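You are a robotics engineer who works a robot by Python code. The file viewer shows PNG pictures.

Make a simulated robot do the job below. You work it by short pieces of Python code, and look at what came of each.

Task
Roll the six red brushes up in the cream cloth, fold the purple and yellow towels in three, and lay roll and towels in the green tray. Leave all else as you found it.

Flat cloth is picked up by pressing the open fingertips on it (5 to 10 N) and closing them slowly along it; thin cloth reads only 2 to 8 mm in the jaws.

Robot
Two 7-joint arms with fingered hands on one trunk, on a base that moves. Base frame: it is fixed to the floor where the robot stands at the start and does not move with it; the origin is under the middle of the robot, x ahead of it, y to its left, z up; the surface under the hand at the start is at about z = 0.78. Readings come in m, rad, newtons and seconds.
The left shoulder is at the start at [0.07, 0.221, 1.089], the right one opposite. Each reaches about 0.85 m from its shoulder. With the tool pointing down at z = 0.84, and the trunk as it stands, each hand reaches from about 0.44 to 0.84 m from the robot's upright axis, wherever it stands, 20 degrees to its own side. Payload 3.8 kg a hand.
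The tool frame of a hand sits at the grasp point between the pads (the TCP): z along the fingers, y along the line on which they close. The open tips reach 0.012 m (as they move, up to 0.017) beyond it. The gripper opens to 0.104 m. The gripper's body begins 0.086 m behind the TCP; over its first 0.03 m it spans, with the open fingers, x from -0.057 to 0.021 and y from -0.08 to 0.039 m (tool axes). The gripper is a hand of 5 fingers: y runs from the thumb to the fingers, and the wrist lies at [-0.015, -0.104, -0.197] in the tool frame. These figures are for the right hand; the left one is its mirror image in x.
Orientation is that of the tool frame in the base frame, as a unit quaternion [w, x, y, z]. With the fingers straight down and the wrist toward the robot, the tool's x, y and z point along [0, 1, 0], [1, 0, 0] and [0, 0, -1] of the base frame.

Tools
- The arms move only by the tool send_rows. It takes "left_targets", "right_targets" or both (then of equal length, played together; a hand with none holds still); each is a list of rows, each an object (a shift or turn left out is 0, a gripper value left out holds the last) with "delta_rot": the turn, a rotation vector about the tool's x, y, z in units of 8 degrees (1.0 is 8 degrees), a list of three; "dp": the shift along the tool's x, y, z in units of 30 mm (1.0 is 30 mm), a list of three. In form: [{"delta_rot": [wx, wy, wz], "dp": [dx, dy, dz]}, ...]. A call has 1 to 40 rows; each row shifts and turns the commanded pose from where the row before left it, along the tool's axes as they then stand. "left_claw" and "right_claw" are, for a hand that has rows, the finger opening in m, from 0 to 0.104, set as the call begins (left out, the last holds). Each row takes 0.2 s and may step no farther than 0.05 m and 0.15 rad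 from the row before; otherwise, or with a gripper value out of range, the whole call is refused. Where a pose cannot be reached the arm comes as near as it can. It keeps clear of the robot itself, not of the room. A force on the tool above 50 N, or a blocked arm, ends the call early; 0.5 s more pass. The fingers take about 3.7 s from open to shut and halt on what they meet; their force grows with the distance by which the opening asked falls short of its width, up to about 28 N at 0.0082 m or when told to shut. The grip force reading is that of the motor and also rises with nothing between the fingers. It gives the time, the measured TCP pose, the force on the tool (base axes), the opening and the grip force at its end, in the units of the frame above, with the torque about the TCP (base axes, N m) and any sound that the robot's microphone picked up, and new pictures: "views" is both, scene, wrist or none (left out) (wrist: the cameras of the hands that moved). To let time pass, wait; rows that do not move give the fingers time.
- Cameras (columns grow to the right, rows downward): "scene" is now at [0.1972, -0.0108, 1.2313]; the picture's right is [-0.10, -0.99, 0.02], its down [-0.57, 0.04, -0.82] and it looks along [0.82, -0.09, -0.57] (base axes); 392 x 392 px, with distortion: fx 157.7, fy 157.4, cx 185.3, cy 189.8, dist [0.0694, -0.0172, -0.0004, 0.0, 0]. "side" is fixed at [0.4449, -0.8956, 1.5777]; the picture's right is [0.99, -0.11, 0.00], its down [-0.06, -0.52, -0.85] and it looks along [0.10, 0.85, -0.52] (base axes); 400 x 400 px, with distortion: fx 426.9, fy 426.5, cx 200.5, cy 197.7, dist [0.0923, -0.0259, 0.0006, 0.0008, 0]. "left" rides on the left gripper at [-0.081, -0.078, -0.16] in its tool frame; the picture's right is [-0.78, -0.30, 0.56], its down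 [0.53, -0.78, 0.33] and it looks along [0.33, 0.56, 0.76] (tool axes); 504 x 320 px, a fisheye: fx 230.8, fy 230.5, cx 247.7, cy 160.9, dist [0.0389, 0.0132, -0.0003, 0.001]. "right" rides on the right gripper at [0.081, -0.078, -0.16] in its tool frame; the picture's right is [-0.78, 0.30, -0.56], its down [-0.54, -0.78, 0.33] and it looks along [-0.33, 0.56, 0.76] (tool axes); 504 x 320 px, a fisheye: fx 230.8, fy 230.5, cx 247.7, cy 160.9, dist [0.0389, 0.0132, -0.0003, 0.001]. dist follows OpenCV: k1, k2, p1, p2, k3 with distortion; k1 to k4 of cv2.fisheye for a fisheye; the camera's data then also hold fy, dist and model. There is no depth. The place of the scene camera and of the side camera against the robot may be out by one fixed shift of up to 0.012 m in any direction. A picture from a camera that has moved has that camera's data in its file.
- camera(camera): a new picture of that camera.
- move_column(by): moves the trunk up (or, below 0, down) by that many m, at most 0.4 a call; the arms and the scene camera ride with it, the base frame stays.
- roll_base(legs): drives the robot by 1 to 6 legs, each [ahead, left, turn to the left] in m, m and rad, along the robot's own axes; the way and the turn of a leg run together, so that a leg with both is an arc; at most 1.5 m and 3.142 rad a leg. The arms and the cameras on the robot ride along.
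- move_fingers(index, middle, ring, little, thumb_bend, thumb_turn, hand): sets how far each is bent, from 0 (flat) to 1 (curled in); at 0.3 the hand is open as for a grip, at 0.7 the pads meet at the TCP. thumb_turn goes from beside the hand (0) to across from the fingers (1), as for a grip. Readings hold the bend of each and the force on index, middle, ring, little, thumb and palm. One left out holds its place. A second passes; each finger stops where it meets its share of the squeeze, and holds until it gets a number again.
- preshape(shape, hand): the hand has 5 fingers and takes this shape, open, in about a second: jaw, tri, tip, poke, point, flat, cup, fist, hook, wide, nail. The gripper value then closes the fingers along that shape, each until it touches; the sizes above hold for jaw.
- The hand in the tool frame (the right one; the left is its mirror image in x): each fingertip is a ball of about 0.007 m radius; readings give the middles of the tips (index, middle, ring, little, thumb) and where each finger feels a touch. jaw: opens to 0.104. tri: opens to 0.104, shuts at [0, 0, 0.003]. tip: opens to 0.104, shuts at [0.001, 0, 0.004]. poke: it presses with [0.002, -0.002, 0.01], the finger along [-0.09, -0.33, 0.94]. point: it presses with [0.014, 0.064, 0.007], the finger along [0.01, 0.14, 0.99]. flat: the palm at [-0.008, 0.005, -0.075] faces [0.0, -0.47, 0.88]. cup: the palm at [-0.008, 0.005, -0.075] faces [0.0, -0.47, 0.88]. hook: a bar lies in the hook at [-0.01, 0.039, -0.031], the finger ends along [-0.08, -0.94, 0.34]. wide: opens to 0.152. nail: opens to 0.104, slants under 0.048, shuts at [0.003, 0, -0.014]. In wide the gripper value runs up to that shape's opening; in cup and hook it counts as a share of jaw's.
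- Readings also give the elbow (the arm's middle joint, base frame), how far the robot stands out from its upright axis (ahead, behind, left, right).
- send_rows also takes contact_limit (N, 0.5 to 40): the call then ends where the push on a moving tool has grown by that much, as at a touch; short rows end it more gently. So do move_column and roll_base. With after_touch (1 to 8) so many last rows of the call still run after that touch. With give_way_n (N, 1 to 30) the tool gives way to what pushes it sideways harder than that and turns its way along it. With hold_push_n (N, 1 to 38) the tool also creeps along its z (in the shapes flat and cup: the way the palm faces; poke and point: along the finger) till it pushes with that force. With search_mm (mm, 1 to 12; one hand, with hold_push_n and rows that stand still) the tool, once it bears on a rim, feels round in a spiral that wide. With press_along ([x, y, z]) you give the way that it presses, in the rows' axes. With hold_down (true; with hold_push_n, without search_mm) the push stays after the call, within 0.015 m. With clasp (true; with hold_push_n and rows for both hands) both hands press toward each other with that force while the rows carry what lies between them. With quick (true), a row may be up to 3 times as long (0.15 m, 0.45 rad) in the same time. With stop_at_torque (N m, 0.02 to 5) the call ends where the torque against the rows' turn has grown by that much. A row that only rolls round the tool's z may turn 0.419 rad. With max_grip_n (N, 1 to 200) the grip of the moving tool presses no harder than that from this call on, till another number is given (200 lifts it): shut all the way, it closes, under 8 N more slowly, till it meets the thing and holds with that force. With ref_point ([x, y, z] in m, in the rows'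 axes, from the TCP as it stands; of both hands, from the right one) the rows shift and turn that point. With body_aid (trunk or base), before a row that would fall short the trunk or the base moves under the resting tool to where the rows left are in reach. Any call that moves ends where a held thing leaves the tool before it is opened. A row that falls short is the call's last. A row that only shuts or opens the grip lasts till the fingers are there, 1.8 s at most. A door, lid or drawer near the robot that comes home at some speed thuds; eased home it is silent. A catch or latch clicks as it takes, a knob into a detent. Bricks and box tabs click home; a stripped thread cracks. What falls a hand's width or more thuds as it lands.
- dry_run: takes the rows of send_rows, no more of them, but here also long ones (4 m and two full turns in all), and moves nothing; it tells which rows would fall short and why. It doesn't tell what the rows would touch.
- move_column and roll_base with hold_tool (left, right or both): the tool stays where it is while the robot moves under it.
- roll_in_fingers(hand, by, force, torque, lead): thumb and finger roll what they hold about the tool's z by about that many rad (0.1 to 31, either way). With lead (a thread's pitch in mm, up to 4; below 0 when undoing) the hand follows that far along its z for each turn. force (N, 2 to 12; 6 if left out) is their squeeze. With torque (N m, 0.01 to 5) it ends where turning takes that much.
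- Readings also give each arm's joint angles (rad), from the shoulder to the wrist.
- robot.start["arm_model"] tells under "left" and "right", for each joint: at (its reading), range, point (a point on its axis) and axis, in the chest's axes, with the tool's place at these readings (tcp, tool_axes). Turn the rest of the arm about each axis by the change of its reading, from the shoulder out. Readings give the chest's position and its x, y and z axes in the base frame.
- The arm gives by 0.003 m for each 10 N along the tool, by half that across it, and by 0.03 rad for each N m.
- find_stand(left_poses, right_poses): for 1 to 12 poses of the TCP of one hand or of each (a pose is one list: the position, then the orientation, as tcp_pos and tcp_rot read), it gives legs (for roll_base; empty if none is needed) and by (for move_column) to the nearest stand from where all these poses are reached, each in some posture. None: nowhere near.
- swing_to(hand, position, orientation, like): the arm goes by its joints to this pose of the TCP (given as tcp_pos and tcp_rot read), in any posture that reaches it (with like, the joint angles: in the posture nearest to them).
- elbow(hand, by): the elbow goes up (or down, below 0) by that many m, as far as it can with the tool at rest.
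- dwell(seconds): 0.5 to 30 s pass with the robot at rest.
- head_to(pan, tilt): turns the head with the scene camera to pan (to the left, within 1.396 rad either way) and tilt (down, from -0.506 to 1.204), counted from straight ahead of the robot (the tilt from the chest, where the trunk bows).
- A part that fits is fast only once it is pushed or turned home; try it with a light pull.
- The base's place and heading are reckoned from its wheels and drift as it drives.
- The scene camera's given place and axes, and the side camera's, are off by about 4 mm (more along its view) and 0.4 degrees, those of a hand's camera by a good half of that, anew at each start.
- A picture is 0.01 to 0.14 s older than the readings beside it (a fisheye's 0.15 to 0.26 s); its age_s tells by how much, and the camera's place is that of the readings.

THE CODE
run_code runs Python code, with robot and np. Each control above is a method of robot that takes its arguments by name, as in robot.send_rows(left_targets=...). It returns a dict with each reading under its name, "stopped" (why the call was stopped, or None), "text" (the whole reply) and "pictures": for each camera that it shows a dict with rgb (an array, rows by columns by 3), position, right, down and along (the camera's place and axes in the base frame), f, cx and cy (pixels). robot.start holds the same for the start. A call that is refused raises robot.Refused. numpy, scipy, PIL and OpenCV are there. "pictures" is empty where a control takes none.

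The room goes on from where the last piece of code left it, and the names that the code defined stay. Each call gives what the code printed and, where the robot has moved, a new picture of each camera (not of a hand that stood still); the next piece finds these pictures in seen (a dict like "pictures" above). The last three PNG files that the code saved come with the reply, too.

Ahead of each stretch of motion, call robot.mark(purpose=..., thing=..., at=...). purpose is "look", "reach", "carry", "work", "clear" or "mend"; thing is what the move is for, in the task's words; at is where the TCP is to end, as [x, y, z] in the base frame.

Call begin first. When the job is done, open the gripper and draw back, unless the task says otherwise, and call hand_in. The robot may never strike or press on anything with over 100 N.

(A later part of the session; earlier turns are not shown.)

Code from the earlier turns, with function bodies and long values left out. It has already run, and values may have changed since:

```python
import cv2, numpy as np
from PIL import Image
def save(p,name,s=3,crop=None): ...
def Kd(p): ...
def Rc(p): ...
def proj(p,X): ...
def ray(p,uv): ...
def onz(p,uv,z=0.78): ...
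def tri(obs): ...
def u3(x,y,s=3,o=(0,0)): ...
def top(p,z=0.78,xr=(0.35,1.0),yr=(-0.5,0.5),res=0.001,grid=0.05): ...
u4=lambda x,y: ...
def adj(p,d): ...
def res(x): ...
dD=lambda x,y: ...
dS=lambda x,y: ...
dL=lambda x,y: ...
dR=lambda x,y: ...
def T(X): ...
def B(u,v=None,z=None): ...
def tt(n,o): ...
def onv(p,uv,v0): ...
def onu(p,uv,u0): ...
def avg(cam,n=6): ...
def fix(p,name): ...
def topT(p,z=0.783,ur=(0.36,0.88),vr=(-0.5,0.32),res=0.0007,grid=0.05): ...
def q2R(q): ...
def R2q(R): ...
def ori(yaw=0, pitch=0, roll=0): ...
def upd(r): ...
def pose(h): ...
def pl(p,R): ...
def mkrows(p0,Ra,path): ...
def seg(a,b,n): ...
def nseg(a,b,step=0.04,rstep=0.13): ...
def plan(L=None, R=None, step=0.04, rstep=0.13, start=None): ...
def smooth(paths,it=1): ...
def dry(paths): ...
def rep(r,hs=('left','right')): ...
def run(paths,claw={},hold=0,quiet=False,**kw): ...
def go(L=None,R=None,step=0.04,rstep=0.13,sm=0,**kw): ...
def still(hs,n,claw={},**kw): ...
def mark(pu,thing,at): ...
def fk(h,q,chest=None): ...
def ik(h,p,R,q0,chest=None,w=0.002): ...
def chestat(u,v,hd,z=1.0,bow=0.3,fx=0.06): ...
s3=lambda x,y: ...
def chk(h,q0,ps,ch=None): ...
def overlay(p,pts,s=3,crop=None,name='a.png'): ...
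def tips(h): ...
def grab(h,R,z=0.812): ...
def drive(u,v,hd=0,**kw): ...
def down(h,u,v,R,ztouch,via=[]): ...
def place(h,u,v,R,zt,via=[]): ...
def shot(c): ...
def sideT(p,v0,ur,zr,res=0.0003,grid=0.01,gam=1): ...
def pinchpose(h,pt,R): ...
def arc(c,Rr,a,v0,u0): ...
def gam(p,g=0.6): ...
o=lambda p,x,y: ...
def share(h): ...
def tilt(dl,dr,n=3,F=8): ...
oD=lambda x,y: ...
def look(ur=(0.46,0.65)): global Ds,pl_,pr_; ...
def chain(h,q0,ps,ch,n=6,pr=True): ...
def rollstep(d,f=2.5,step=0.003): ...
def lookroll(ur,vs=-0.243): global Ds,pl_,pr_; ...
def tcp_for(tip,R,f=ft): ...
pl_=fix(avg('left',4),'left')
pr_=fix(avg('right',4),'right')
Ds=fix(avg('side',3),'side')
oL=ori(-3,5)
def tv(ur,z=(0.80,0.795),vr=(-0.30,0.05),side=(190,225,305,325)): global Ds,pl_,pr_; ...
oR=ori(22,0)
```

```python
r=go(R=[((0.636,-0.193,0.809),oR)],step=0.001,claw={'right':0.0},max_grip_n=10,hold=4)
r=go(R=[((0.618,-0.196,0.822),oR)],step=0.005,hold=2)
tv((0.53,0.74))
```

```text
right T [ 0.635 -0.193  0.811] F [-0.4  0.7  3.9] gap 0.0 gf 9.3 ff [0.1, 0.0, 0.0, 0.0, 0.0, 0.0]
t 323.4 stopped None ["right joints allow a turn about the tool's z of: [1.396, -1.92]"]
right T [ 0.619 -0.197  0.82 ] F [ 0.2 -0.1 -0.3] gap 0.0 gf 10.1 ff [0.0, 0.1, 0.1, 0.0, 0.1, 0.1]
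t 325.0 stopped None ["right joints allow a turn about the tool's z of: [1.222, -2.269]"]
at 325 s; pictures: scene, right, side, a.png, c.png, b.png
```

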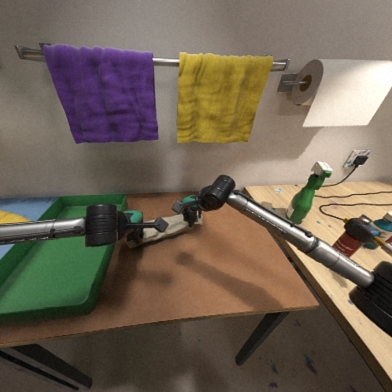

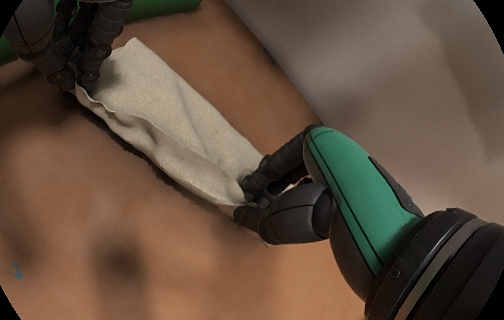

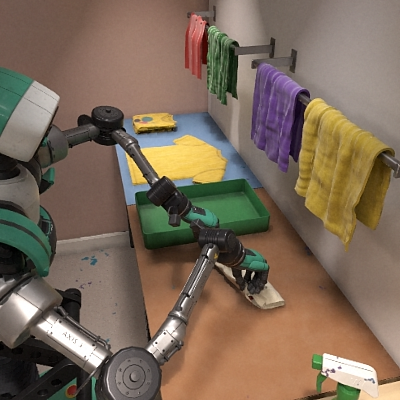

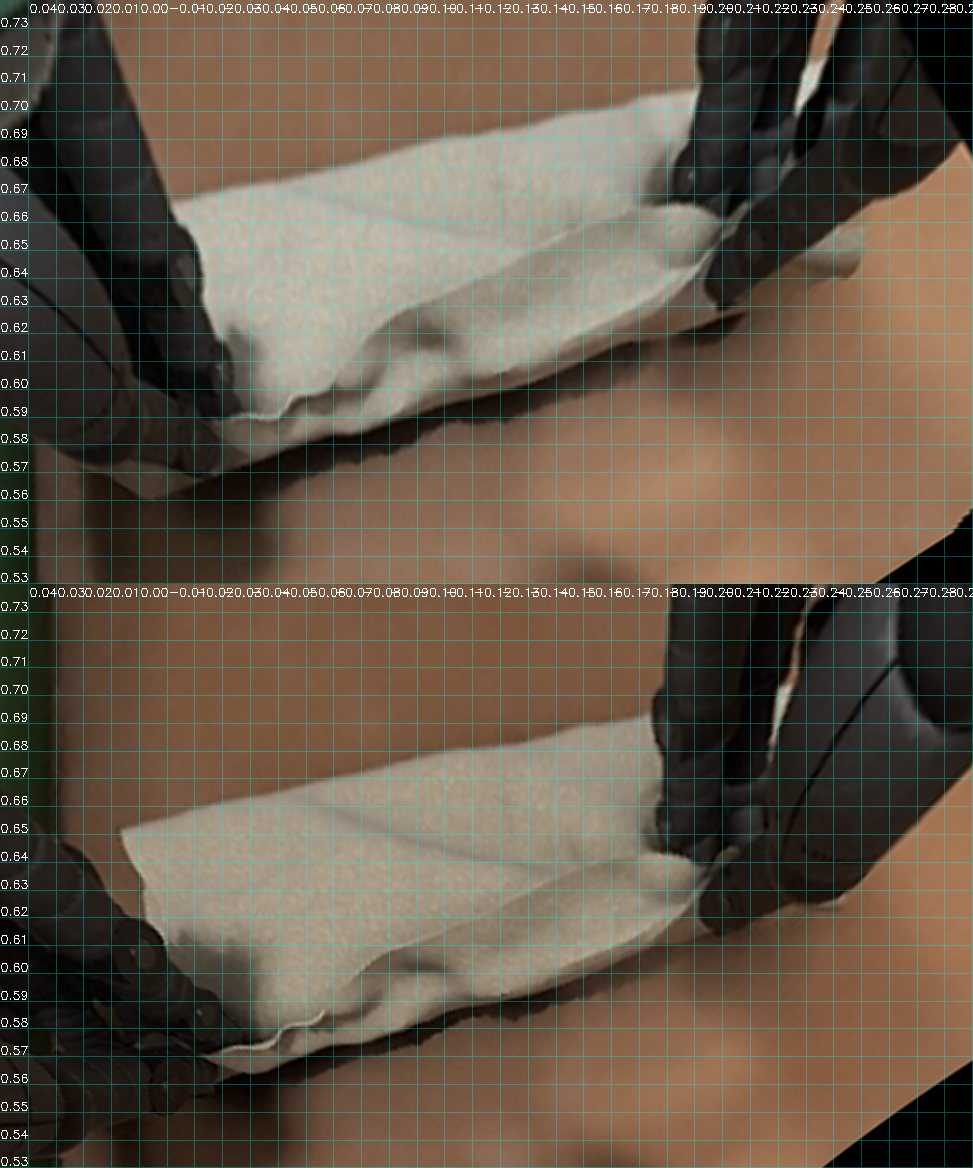

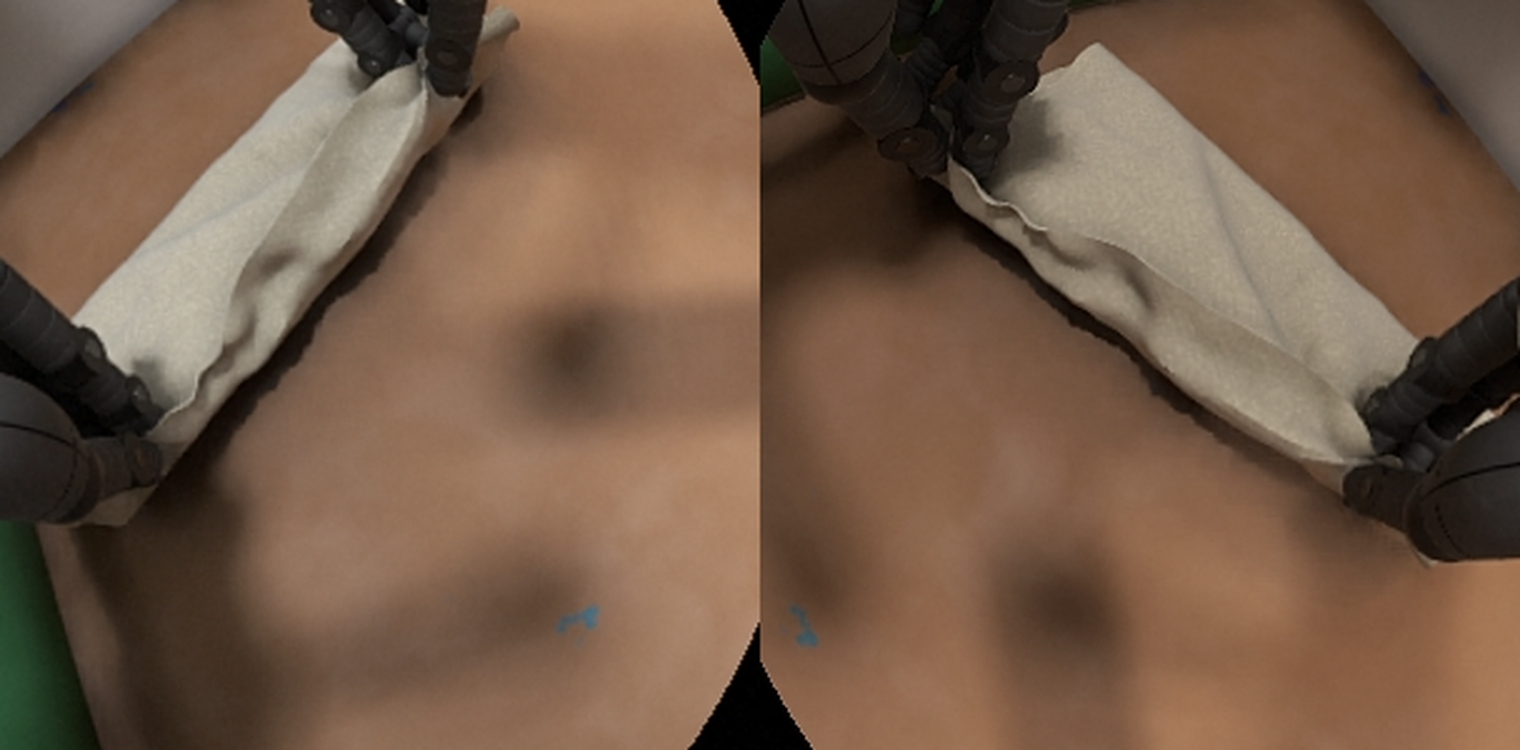

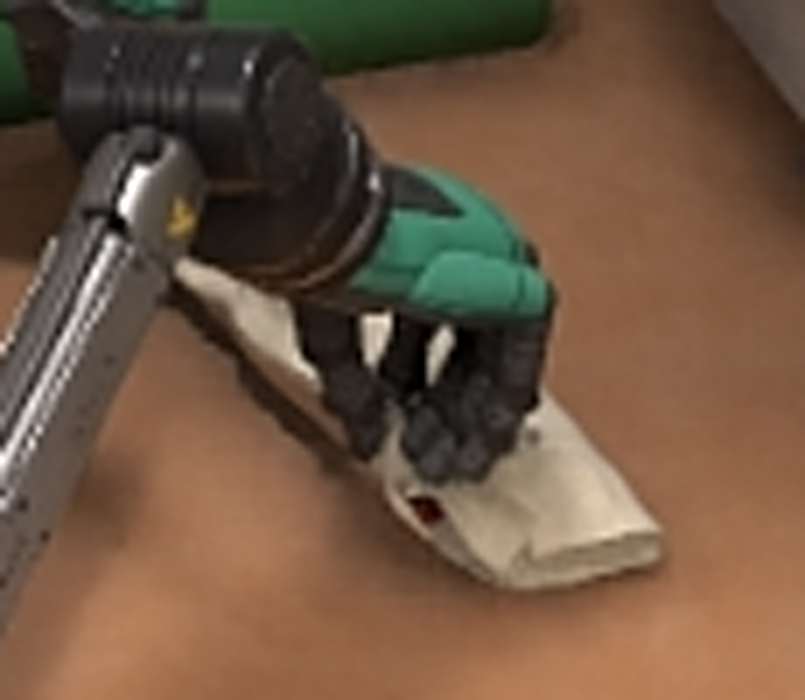

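```python
mark('mend','cream cloth',(0.53,-0.07,0.808))
oL=ori(-14,8);oR=ori(12,8)
r=go(L=[((0.55,-0.045,0.815),ori(-8,6)),((0.53,-0.07,0.806),oL)],R=[((0.58,-0.218,0.812),ori(17,4)),((0.535,-0.243,0.803),oR)],step=0.008,hold=2)
tv((0.49,0.70),vr=(-0.33,0.02),side=(170,230,290,335))
```

```text
left T [ 0.53  -0.07   0.806] F [ 0.4 -0.2  0. ] gap 0.0 gf 10.2 ff [0.1, 0.0, 0.0, 0.0, 0.1, 0.1]
right T [ 0.534 -0.242  0.803] F [0.6 0.1 0.3] gap 0.0 gf 10.0 ff [0.0, 0.0, 0.0, 0.0, 0.1, 0.0]
t 328.1 stopped None ["left joints allow a turn about the tool's z of: [0.873, -1.745]", "right joints allow a turn about the tool's z of: [1.047, -3.84]"]
at 328 s; pictures: scene, right, left, side, a.png, c.png, b.png
```

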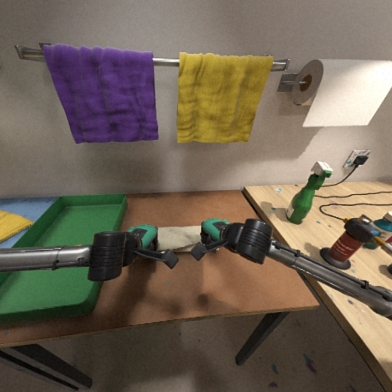

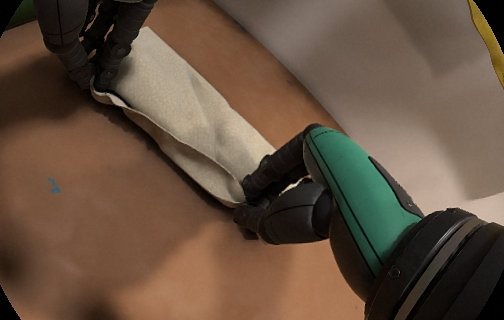

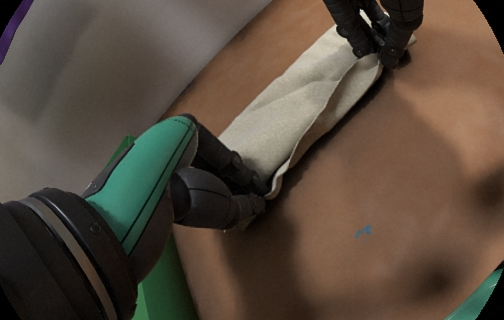

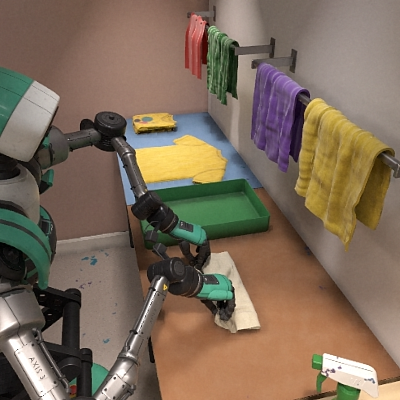

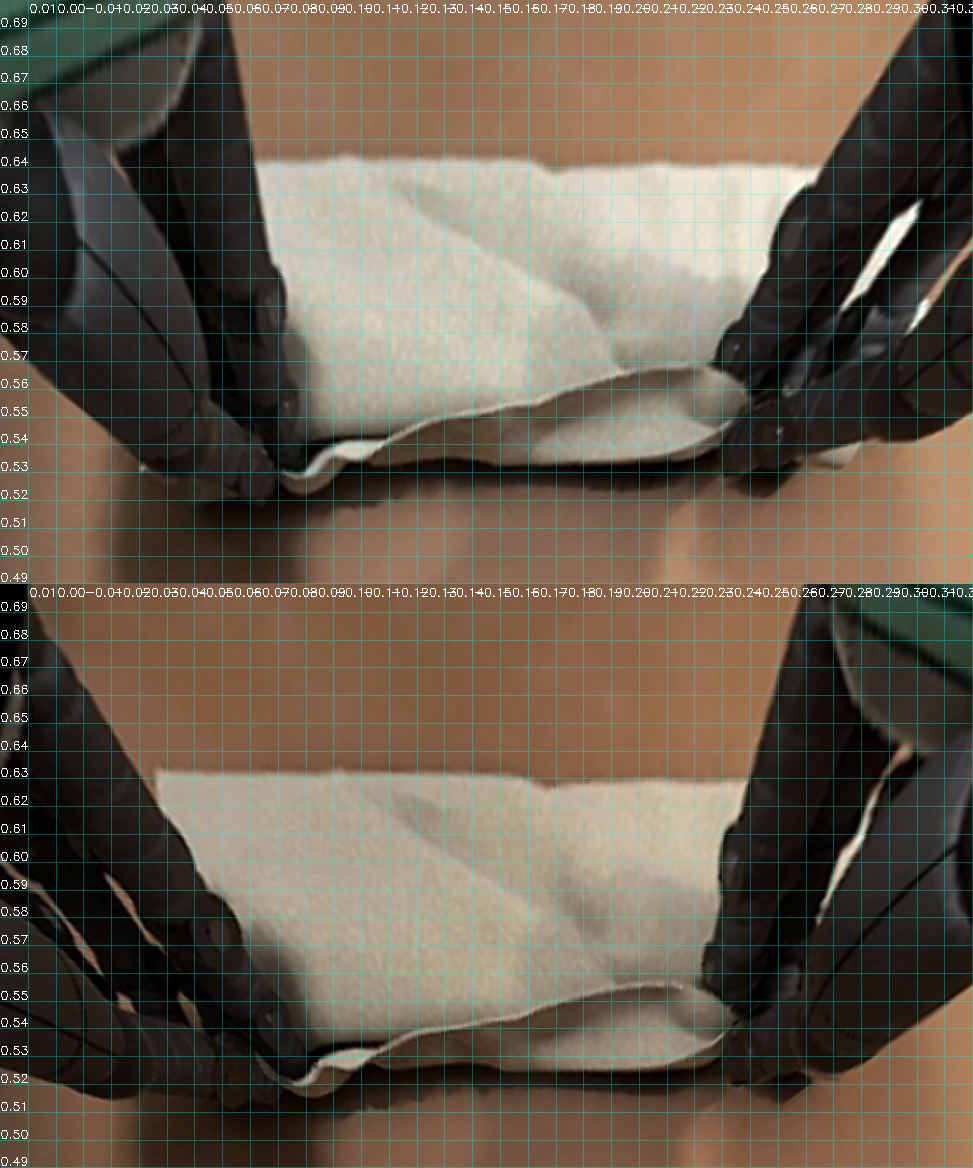

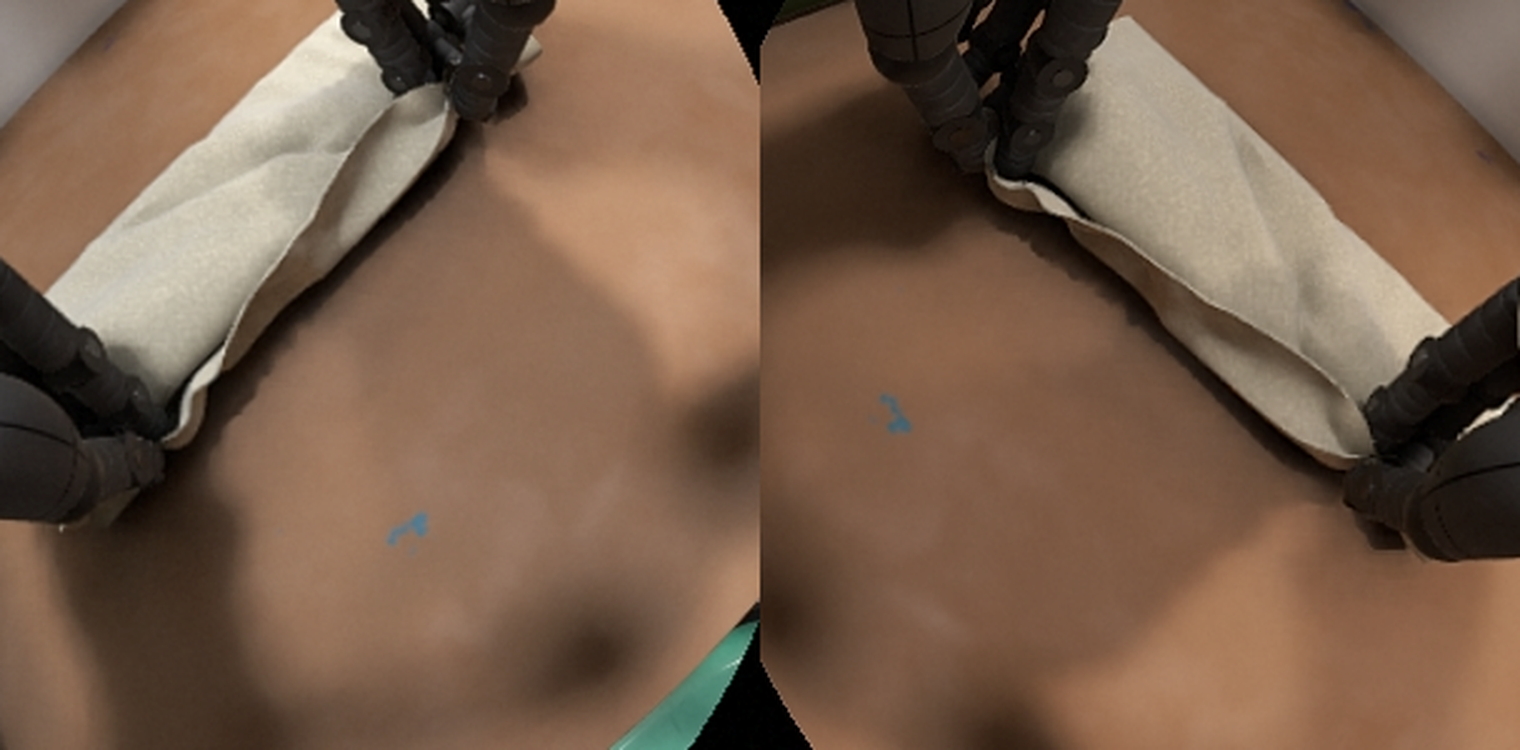

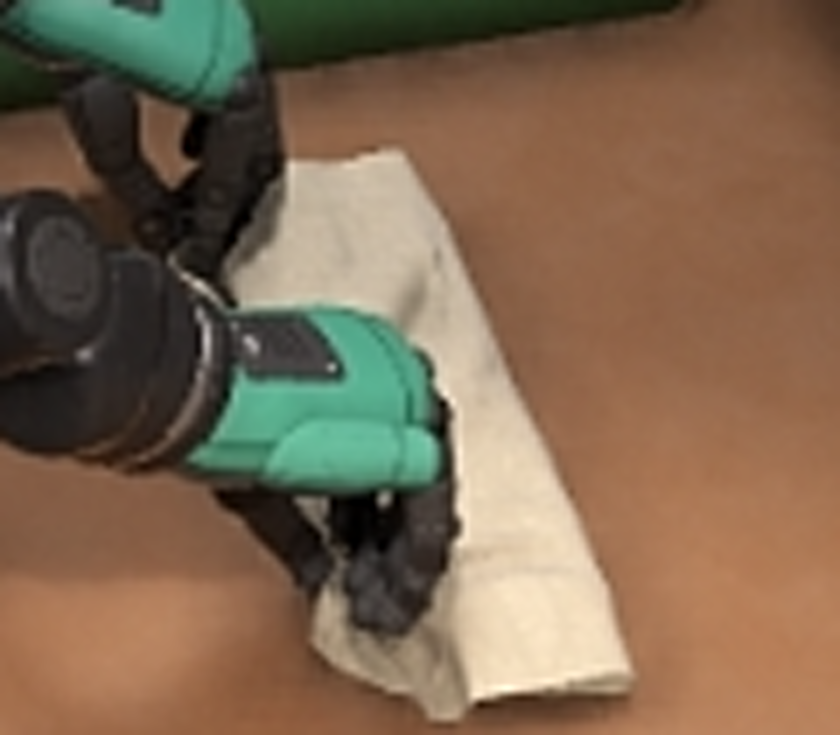

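```python
r=go(L=[((0.524,-0.07,0.805),oL)],R=[((0.529,-0.243,0.802),oR)],step=0.002,claw={'left':0.036,'right':0.036},hold=2,quiet=True)
oL=ori(-14,0);oR=ori(13,0)
r=go(L=[((0.52,-0.07,0.83),oL),((0.565,-0.075,0.85),oL)],R=[((0.525,-0.243,0.827),oR),((0.57,-0.24,0.847),oR)],step=0.012,sm=1,hold=1)
tv((0.47,0.68),vr=(-0.33,0.02),side=(170,230,290,335))
```

```text
left T [ 0.524 -0.07   0.828] F [ 0.2 -0.2 -0.2] gap 0.0352 gf 0.0 ff [0.1, 0.0, 0.0, 0.1, 0.0, 0.0]
right T [ 0.528 -0.243  0.825] F [-0.3 -0.1 -0.2] gap 0.0345 gf 0.1 ff [0.1, 0.0, 0.0, 0.1, 0.0, 0.0]
t 330.8 stopped stopped in row 4 (right hand): the held thing left the tool; the commanded pose is now the measured one ["left joints allow a turn about the tool's z of: [3.84, -1.92]", "right joints allow a turn about the tool's z of: [1.92, -3.84]", 'stopped in row 4 (right hand): the held thing left the tool; the commanded pose is now the measured one']
at 331 s; pictures: scene, right, left, side, a.png, c.png, b.png
```

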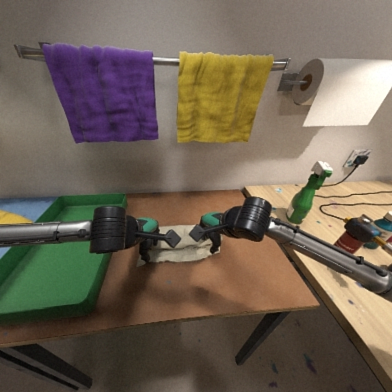

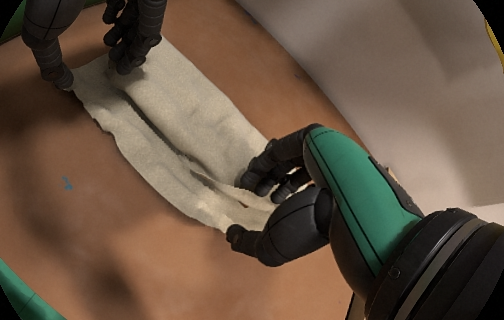

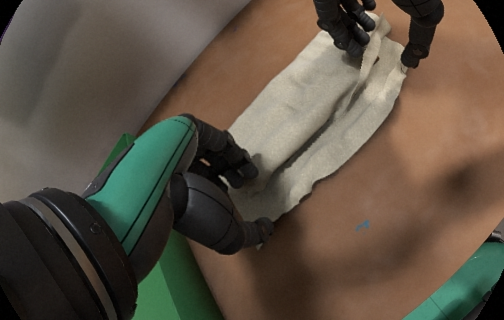

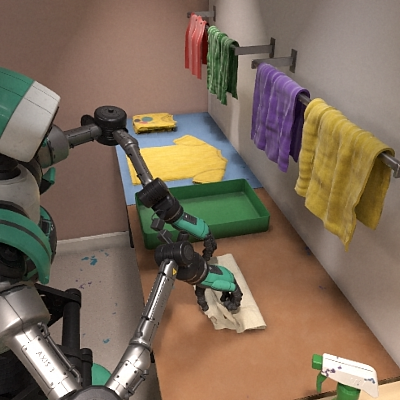

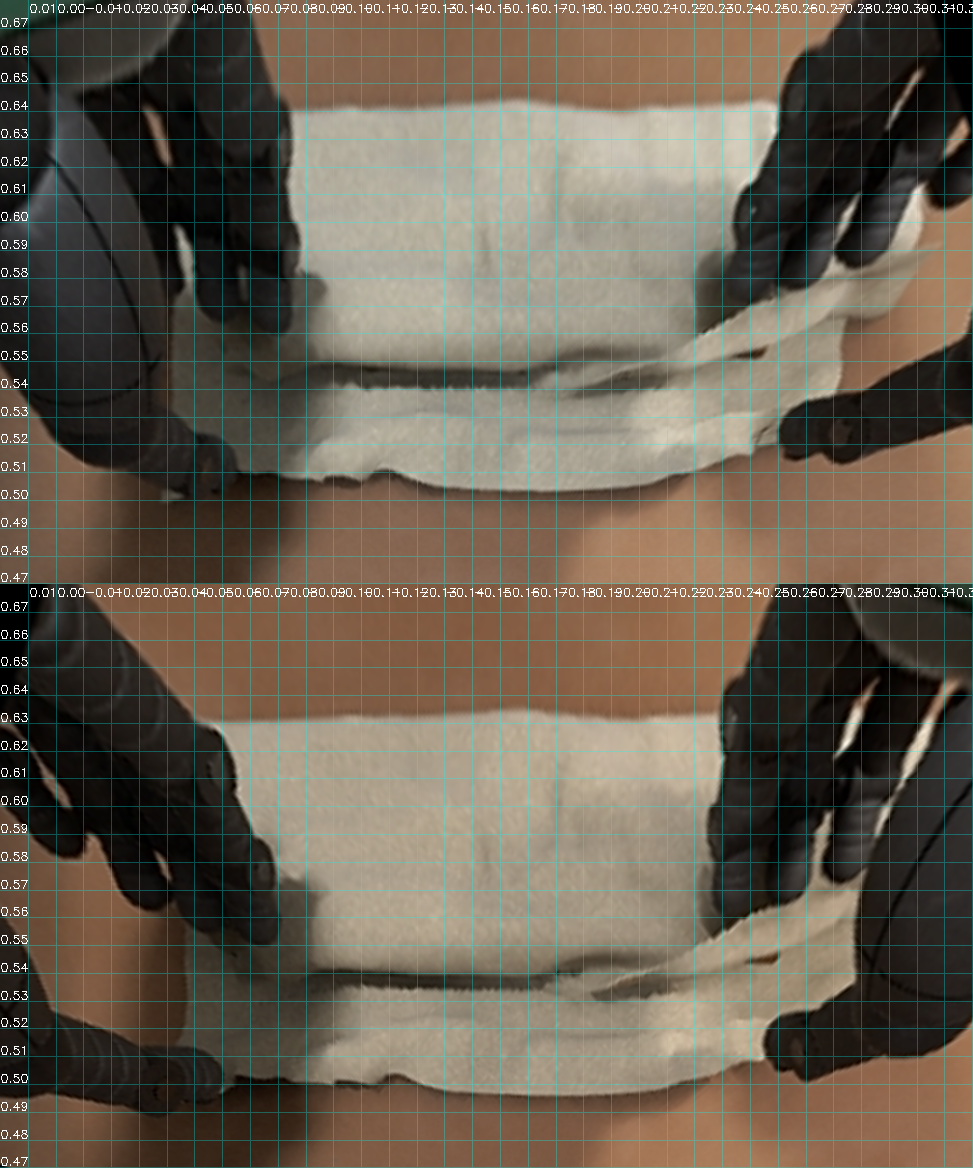

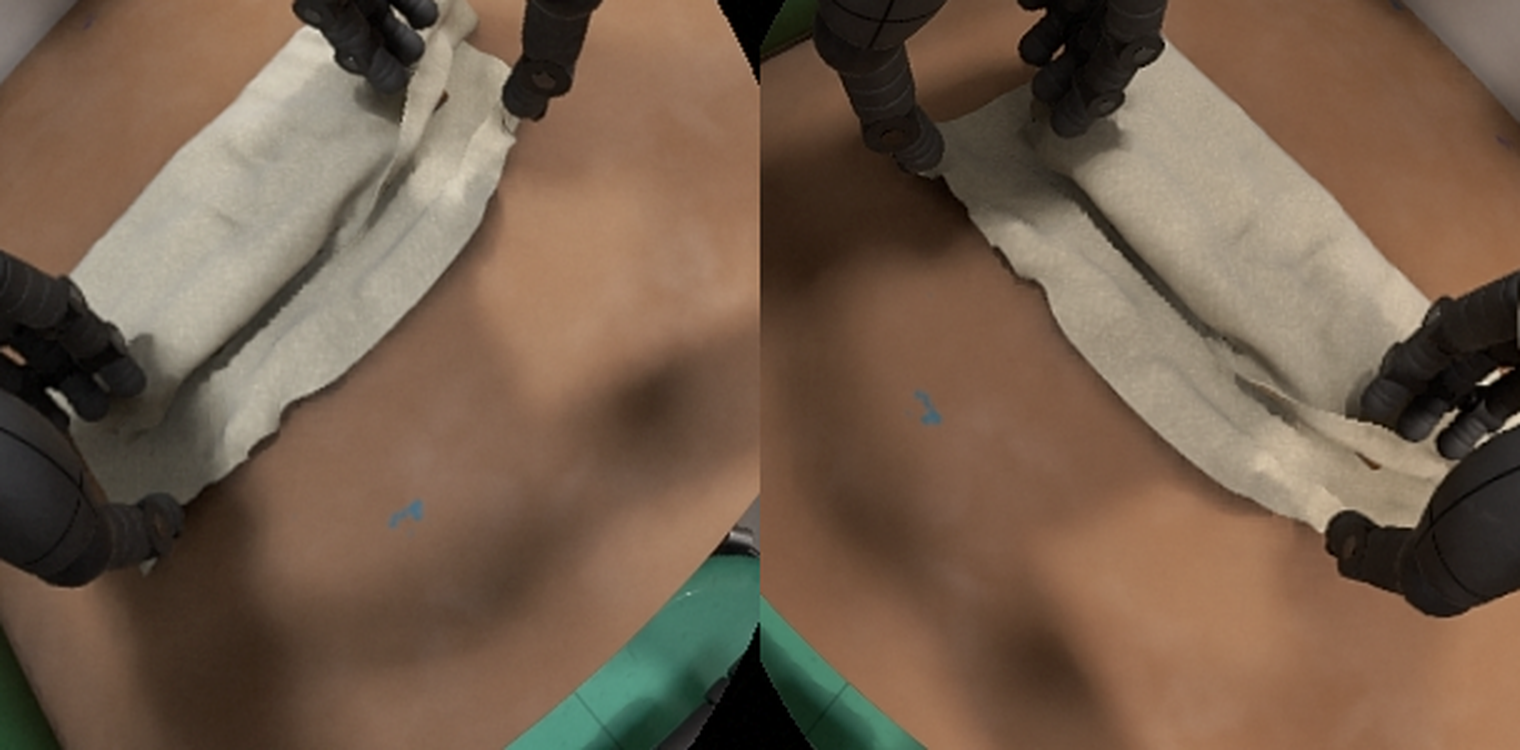

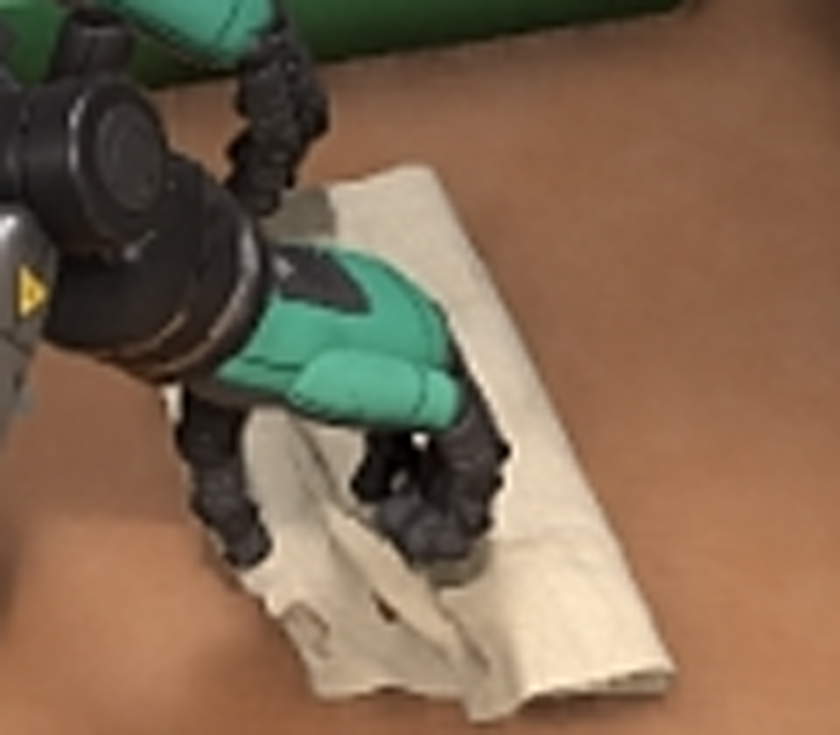

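```python
mark('mend','cream cloth',(0.573,-0.08,0.81))
r=go(L=[((0.55,-0.075,0.836),oL),((0.573,-0.08,0.828),oL)],R=[((0.545,-0.24,0.835),oR),((0.558,-0.24,0.824),oR)],step=0.008,sm=1,quiet=True)
r=go(L=[((0.573,-0.08,0.805),oL)],R=[((0.558,-0.24,0.801),oR)],step=0.004,contact_limit=2)
print(T(tips('left')),T(tips('right')))
tv((0.47,0.68),vr=(-0.33,0.02),side=(170,230,290,335))
```

```text
left T [ 0.572 -0.08   0.811] F [ 0.2 -0.2  0.1] gap 0.0361 gf 0.0 ff [0.0, 0.1, 0.1, 0.1, 0.1, 0.0]
right T [ 0.558 -0.241  0.808] F [ 0.1 -0.1 -0.1] gap 0.0352 gf 0.1 ff [0.0, 0.0, 0.0, 0.1, 0.0, 0.1]
t 334.6 stopped stopped in row 6 (left hand): the force on the tool changed by as much as was asked; the commanded pose now lies on the row's line, as far along as the tool got ["left joints allow a turn about the tool's z of: [3.491, -2.269]", "right joints allow a turn about the tool's z of: [2.094, -3.665]", "stopped in row 6 (left hand): the force on the tool changed by as much as was asked; the commanded pose now lies on the row's line, as far along as the tool got"]
[[ 0.595 -0.092  0.807]
 [ 0.599 -0.076  0.807]
 [ 0.604 -0.059  0.811]
 [ 0.608 -0.044  0.823]
 [ 0.547 -0.074  0.809]] [[ 0.581 -0.229  0.803]
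 [ 0.586 -0.246  0.803]
 [ 0.588 -0.262  0.807]
 [ 0.594 -0.274  0.82 ]
 [ 0.533 -0.246  0.804]]
at 335 s; pictures: scene, right, left, side, a.png, c.png, b.png
```

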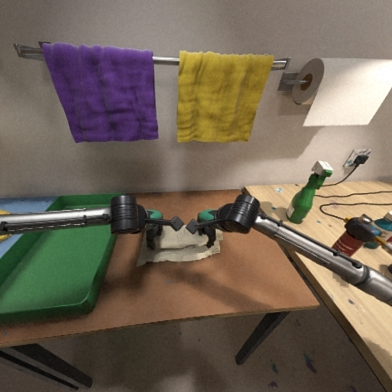

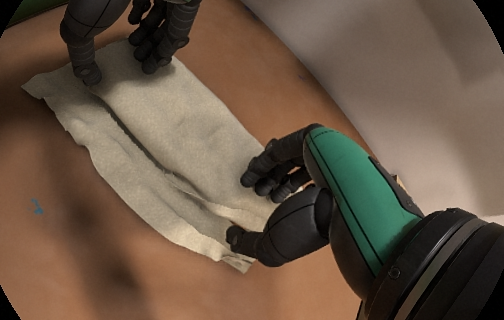

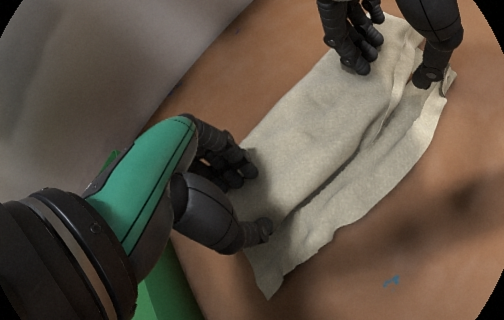

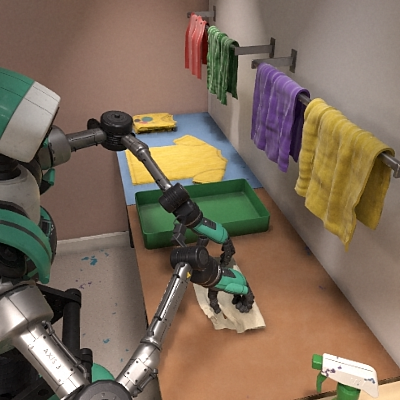

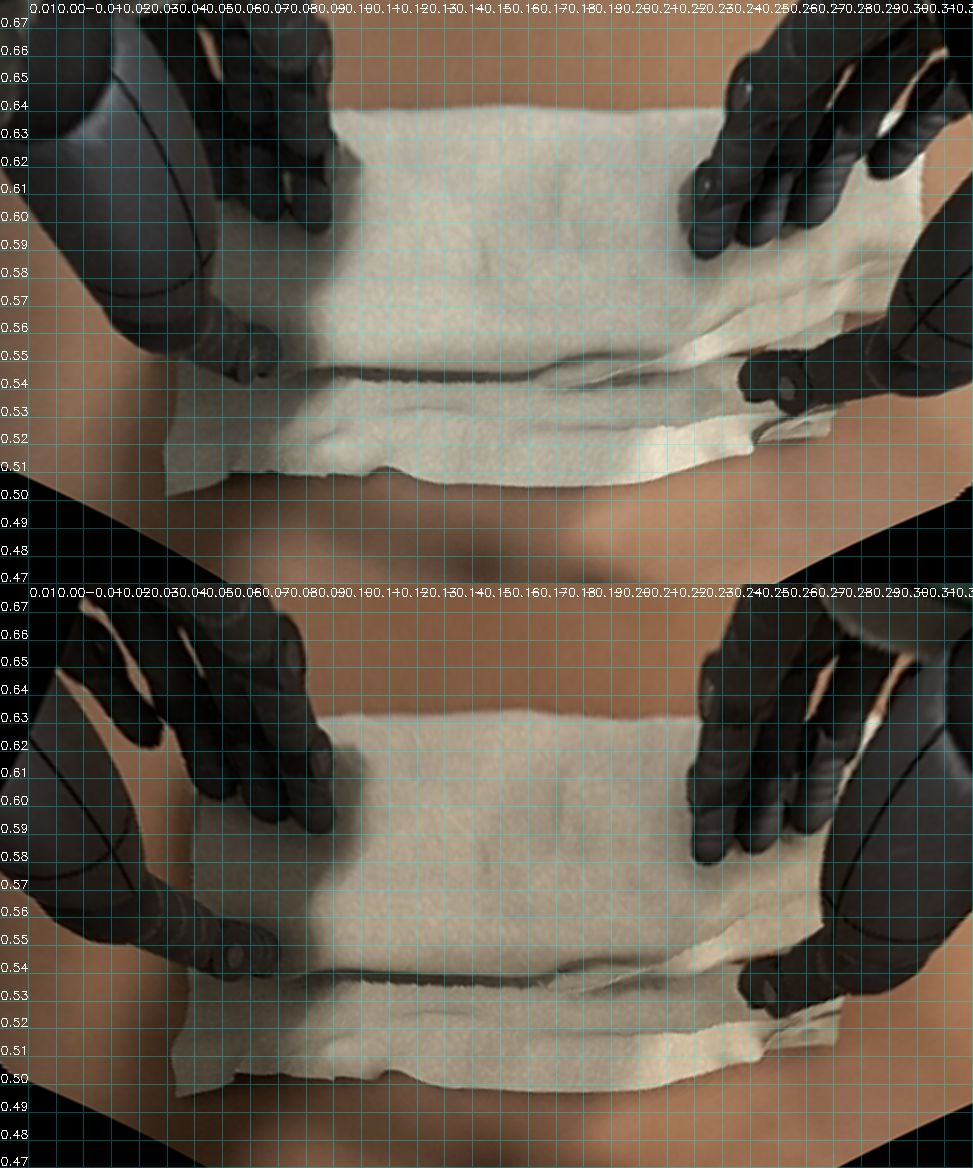

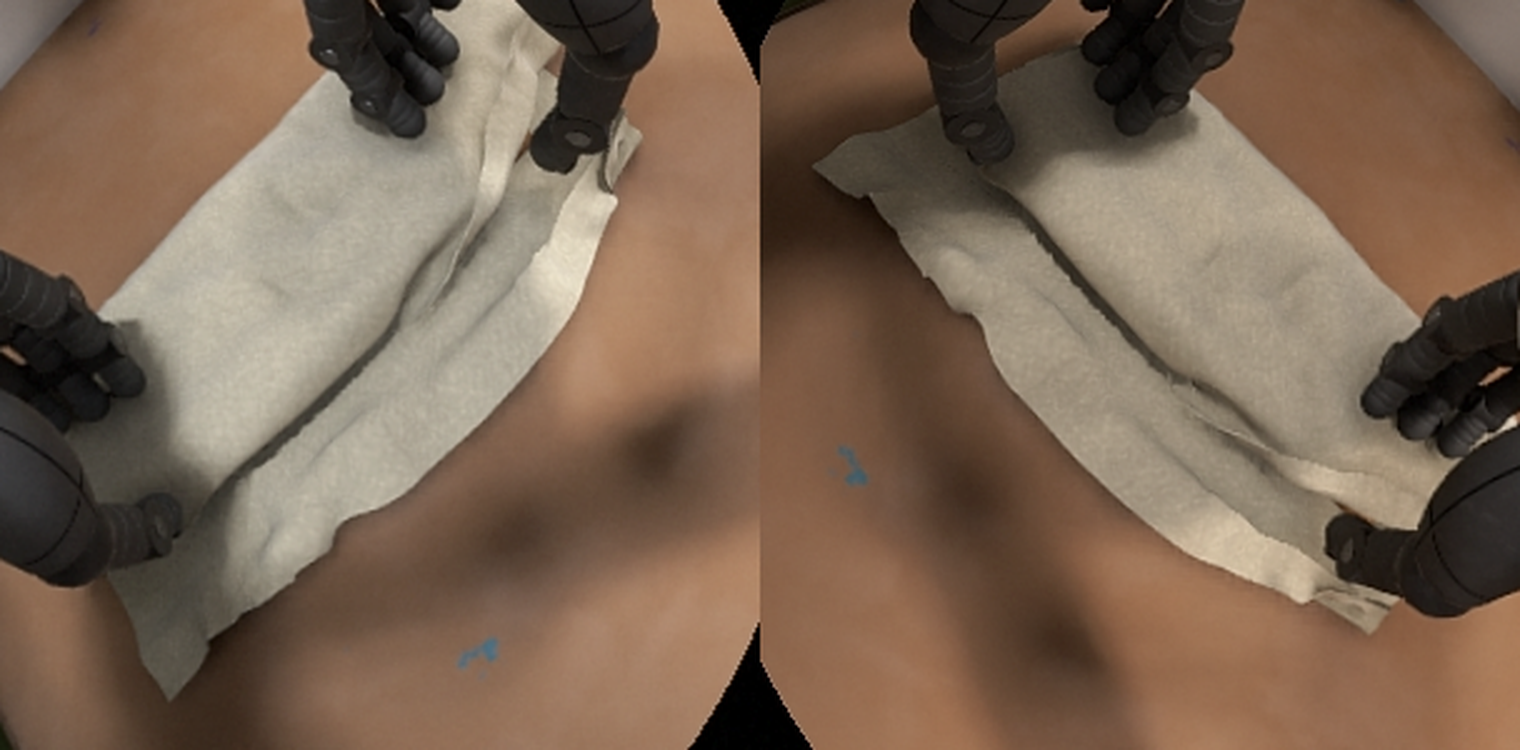

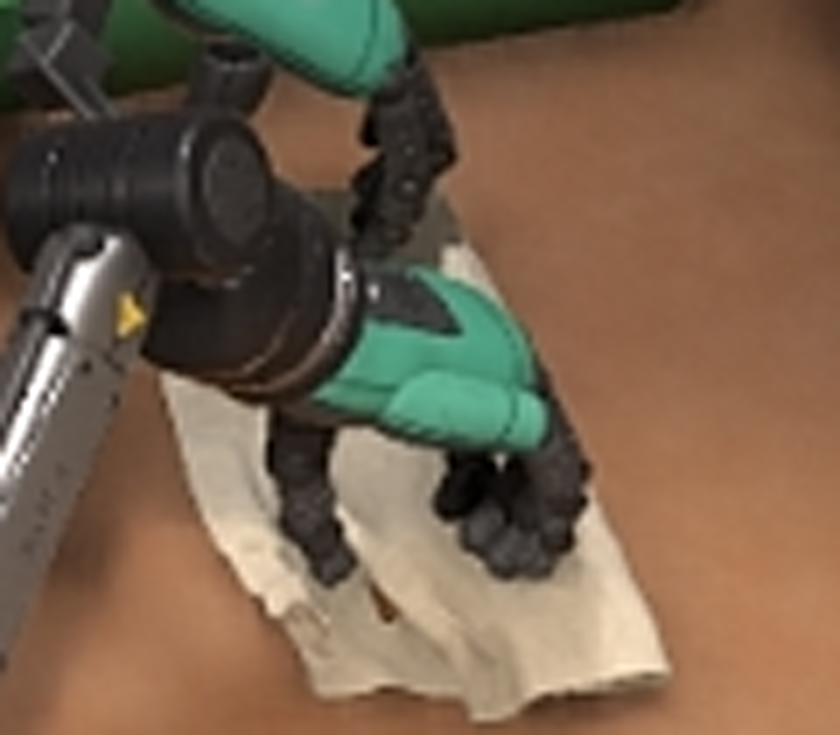

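```python
r=still(['left','right'],4,hold_push_n=2.5,quiet=True)
r=still(['left','right'],9,claw={'left':0.0,'right':0.0},max_grip_n=10,hold_push_n=2.5)
r=go(L=[((0.585,-0.08,0.845),oL)],R=[((0.573,-0.24,0.842),oR)],step=0.007,hold=2)
tv((0.47,0.68),vr=(-0.33,0.02),side=(170,230,290,335))
```

```text
left T [ 0.573 -0.08   0.811] F [ 0.6 -0.6  2.6] gap 0.0 gf 9.9 ff [0.0, 0.1, 0.0, 0.0, 0.1, 0.0]
right T [ 0.558 -0.24   0.807] F [0.3 0.8 2.4] gap 0.0 gf 9.7 ff [0.0, 0.3, 0.0, 0.0, 0.0, 0.0]
t 339.9 stopped None ["left joints allow a turn about the tool's z of: [3.491, -2.269]", "right joints allow a turn about the tool's z of: [2.094, -3.665]"]
left T [ 0.585 -0.08   0.844] F [ 0.3 -0.6 -0.3] gap 0.0 gf 9.7 ff [0.1, 0.0, 0.0, 0.0, 0.0, 0.0]
right T [ 0.574 -0.24   0.841] F [-0.1  0.  -0.1] gap 0.0 gf 10.0 ff [0.1, 0.0, 0.1, 0.0, 0.0, 0.0]
t 342.0 stopped None ["left joints allow a turn about the tool's z of: [3.316, -2.443]", "right joints allow a turn about the tool's z of: [2.269, -3.491]"]
at 342 s; pictures: scene, right, left, side, a.png, c.png, b.png
```

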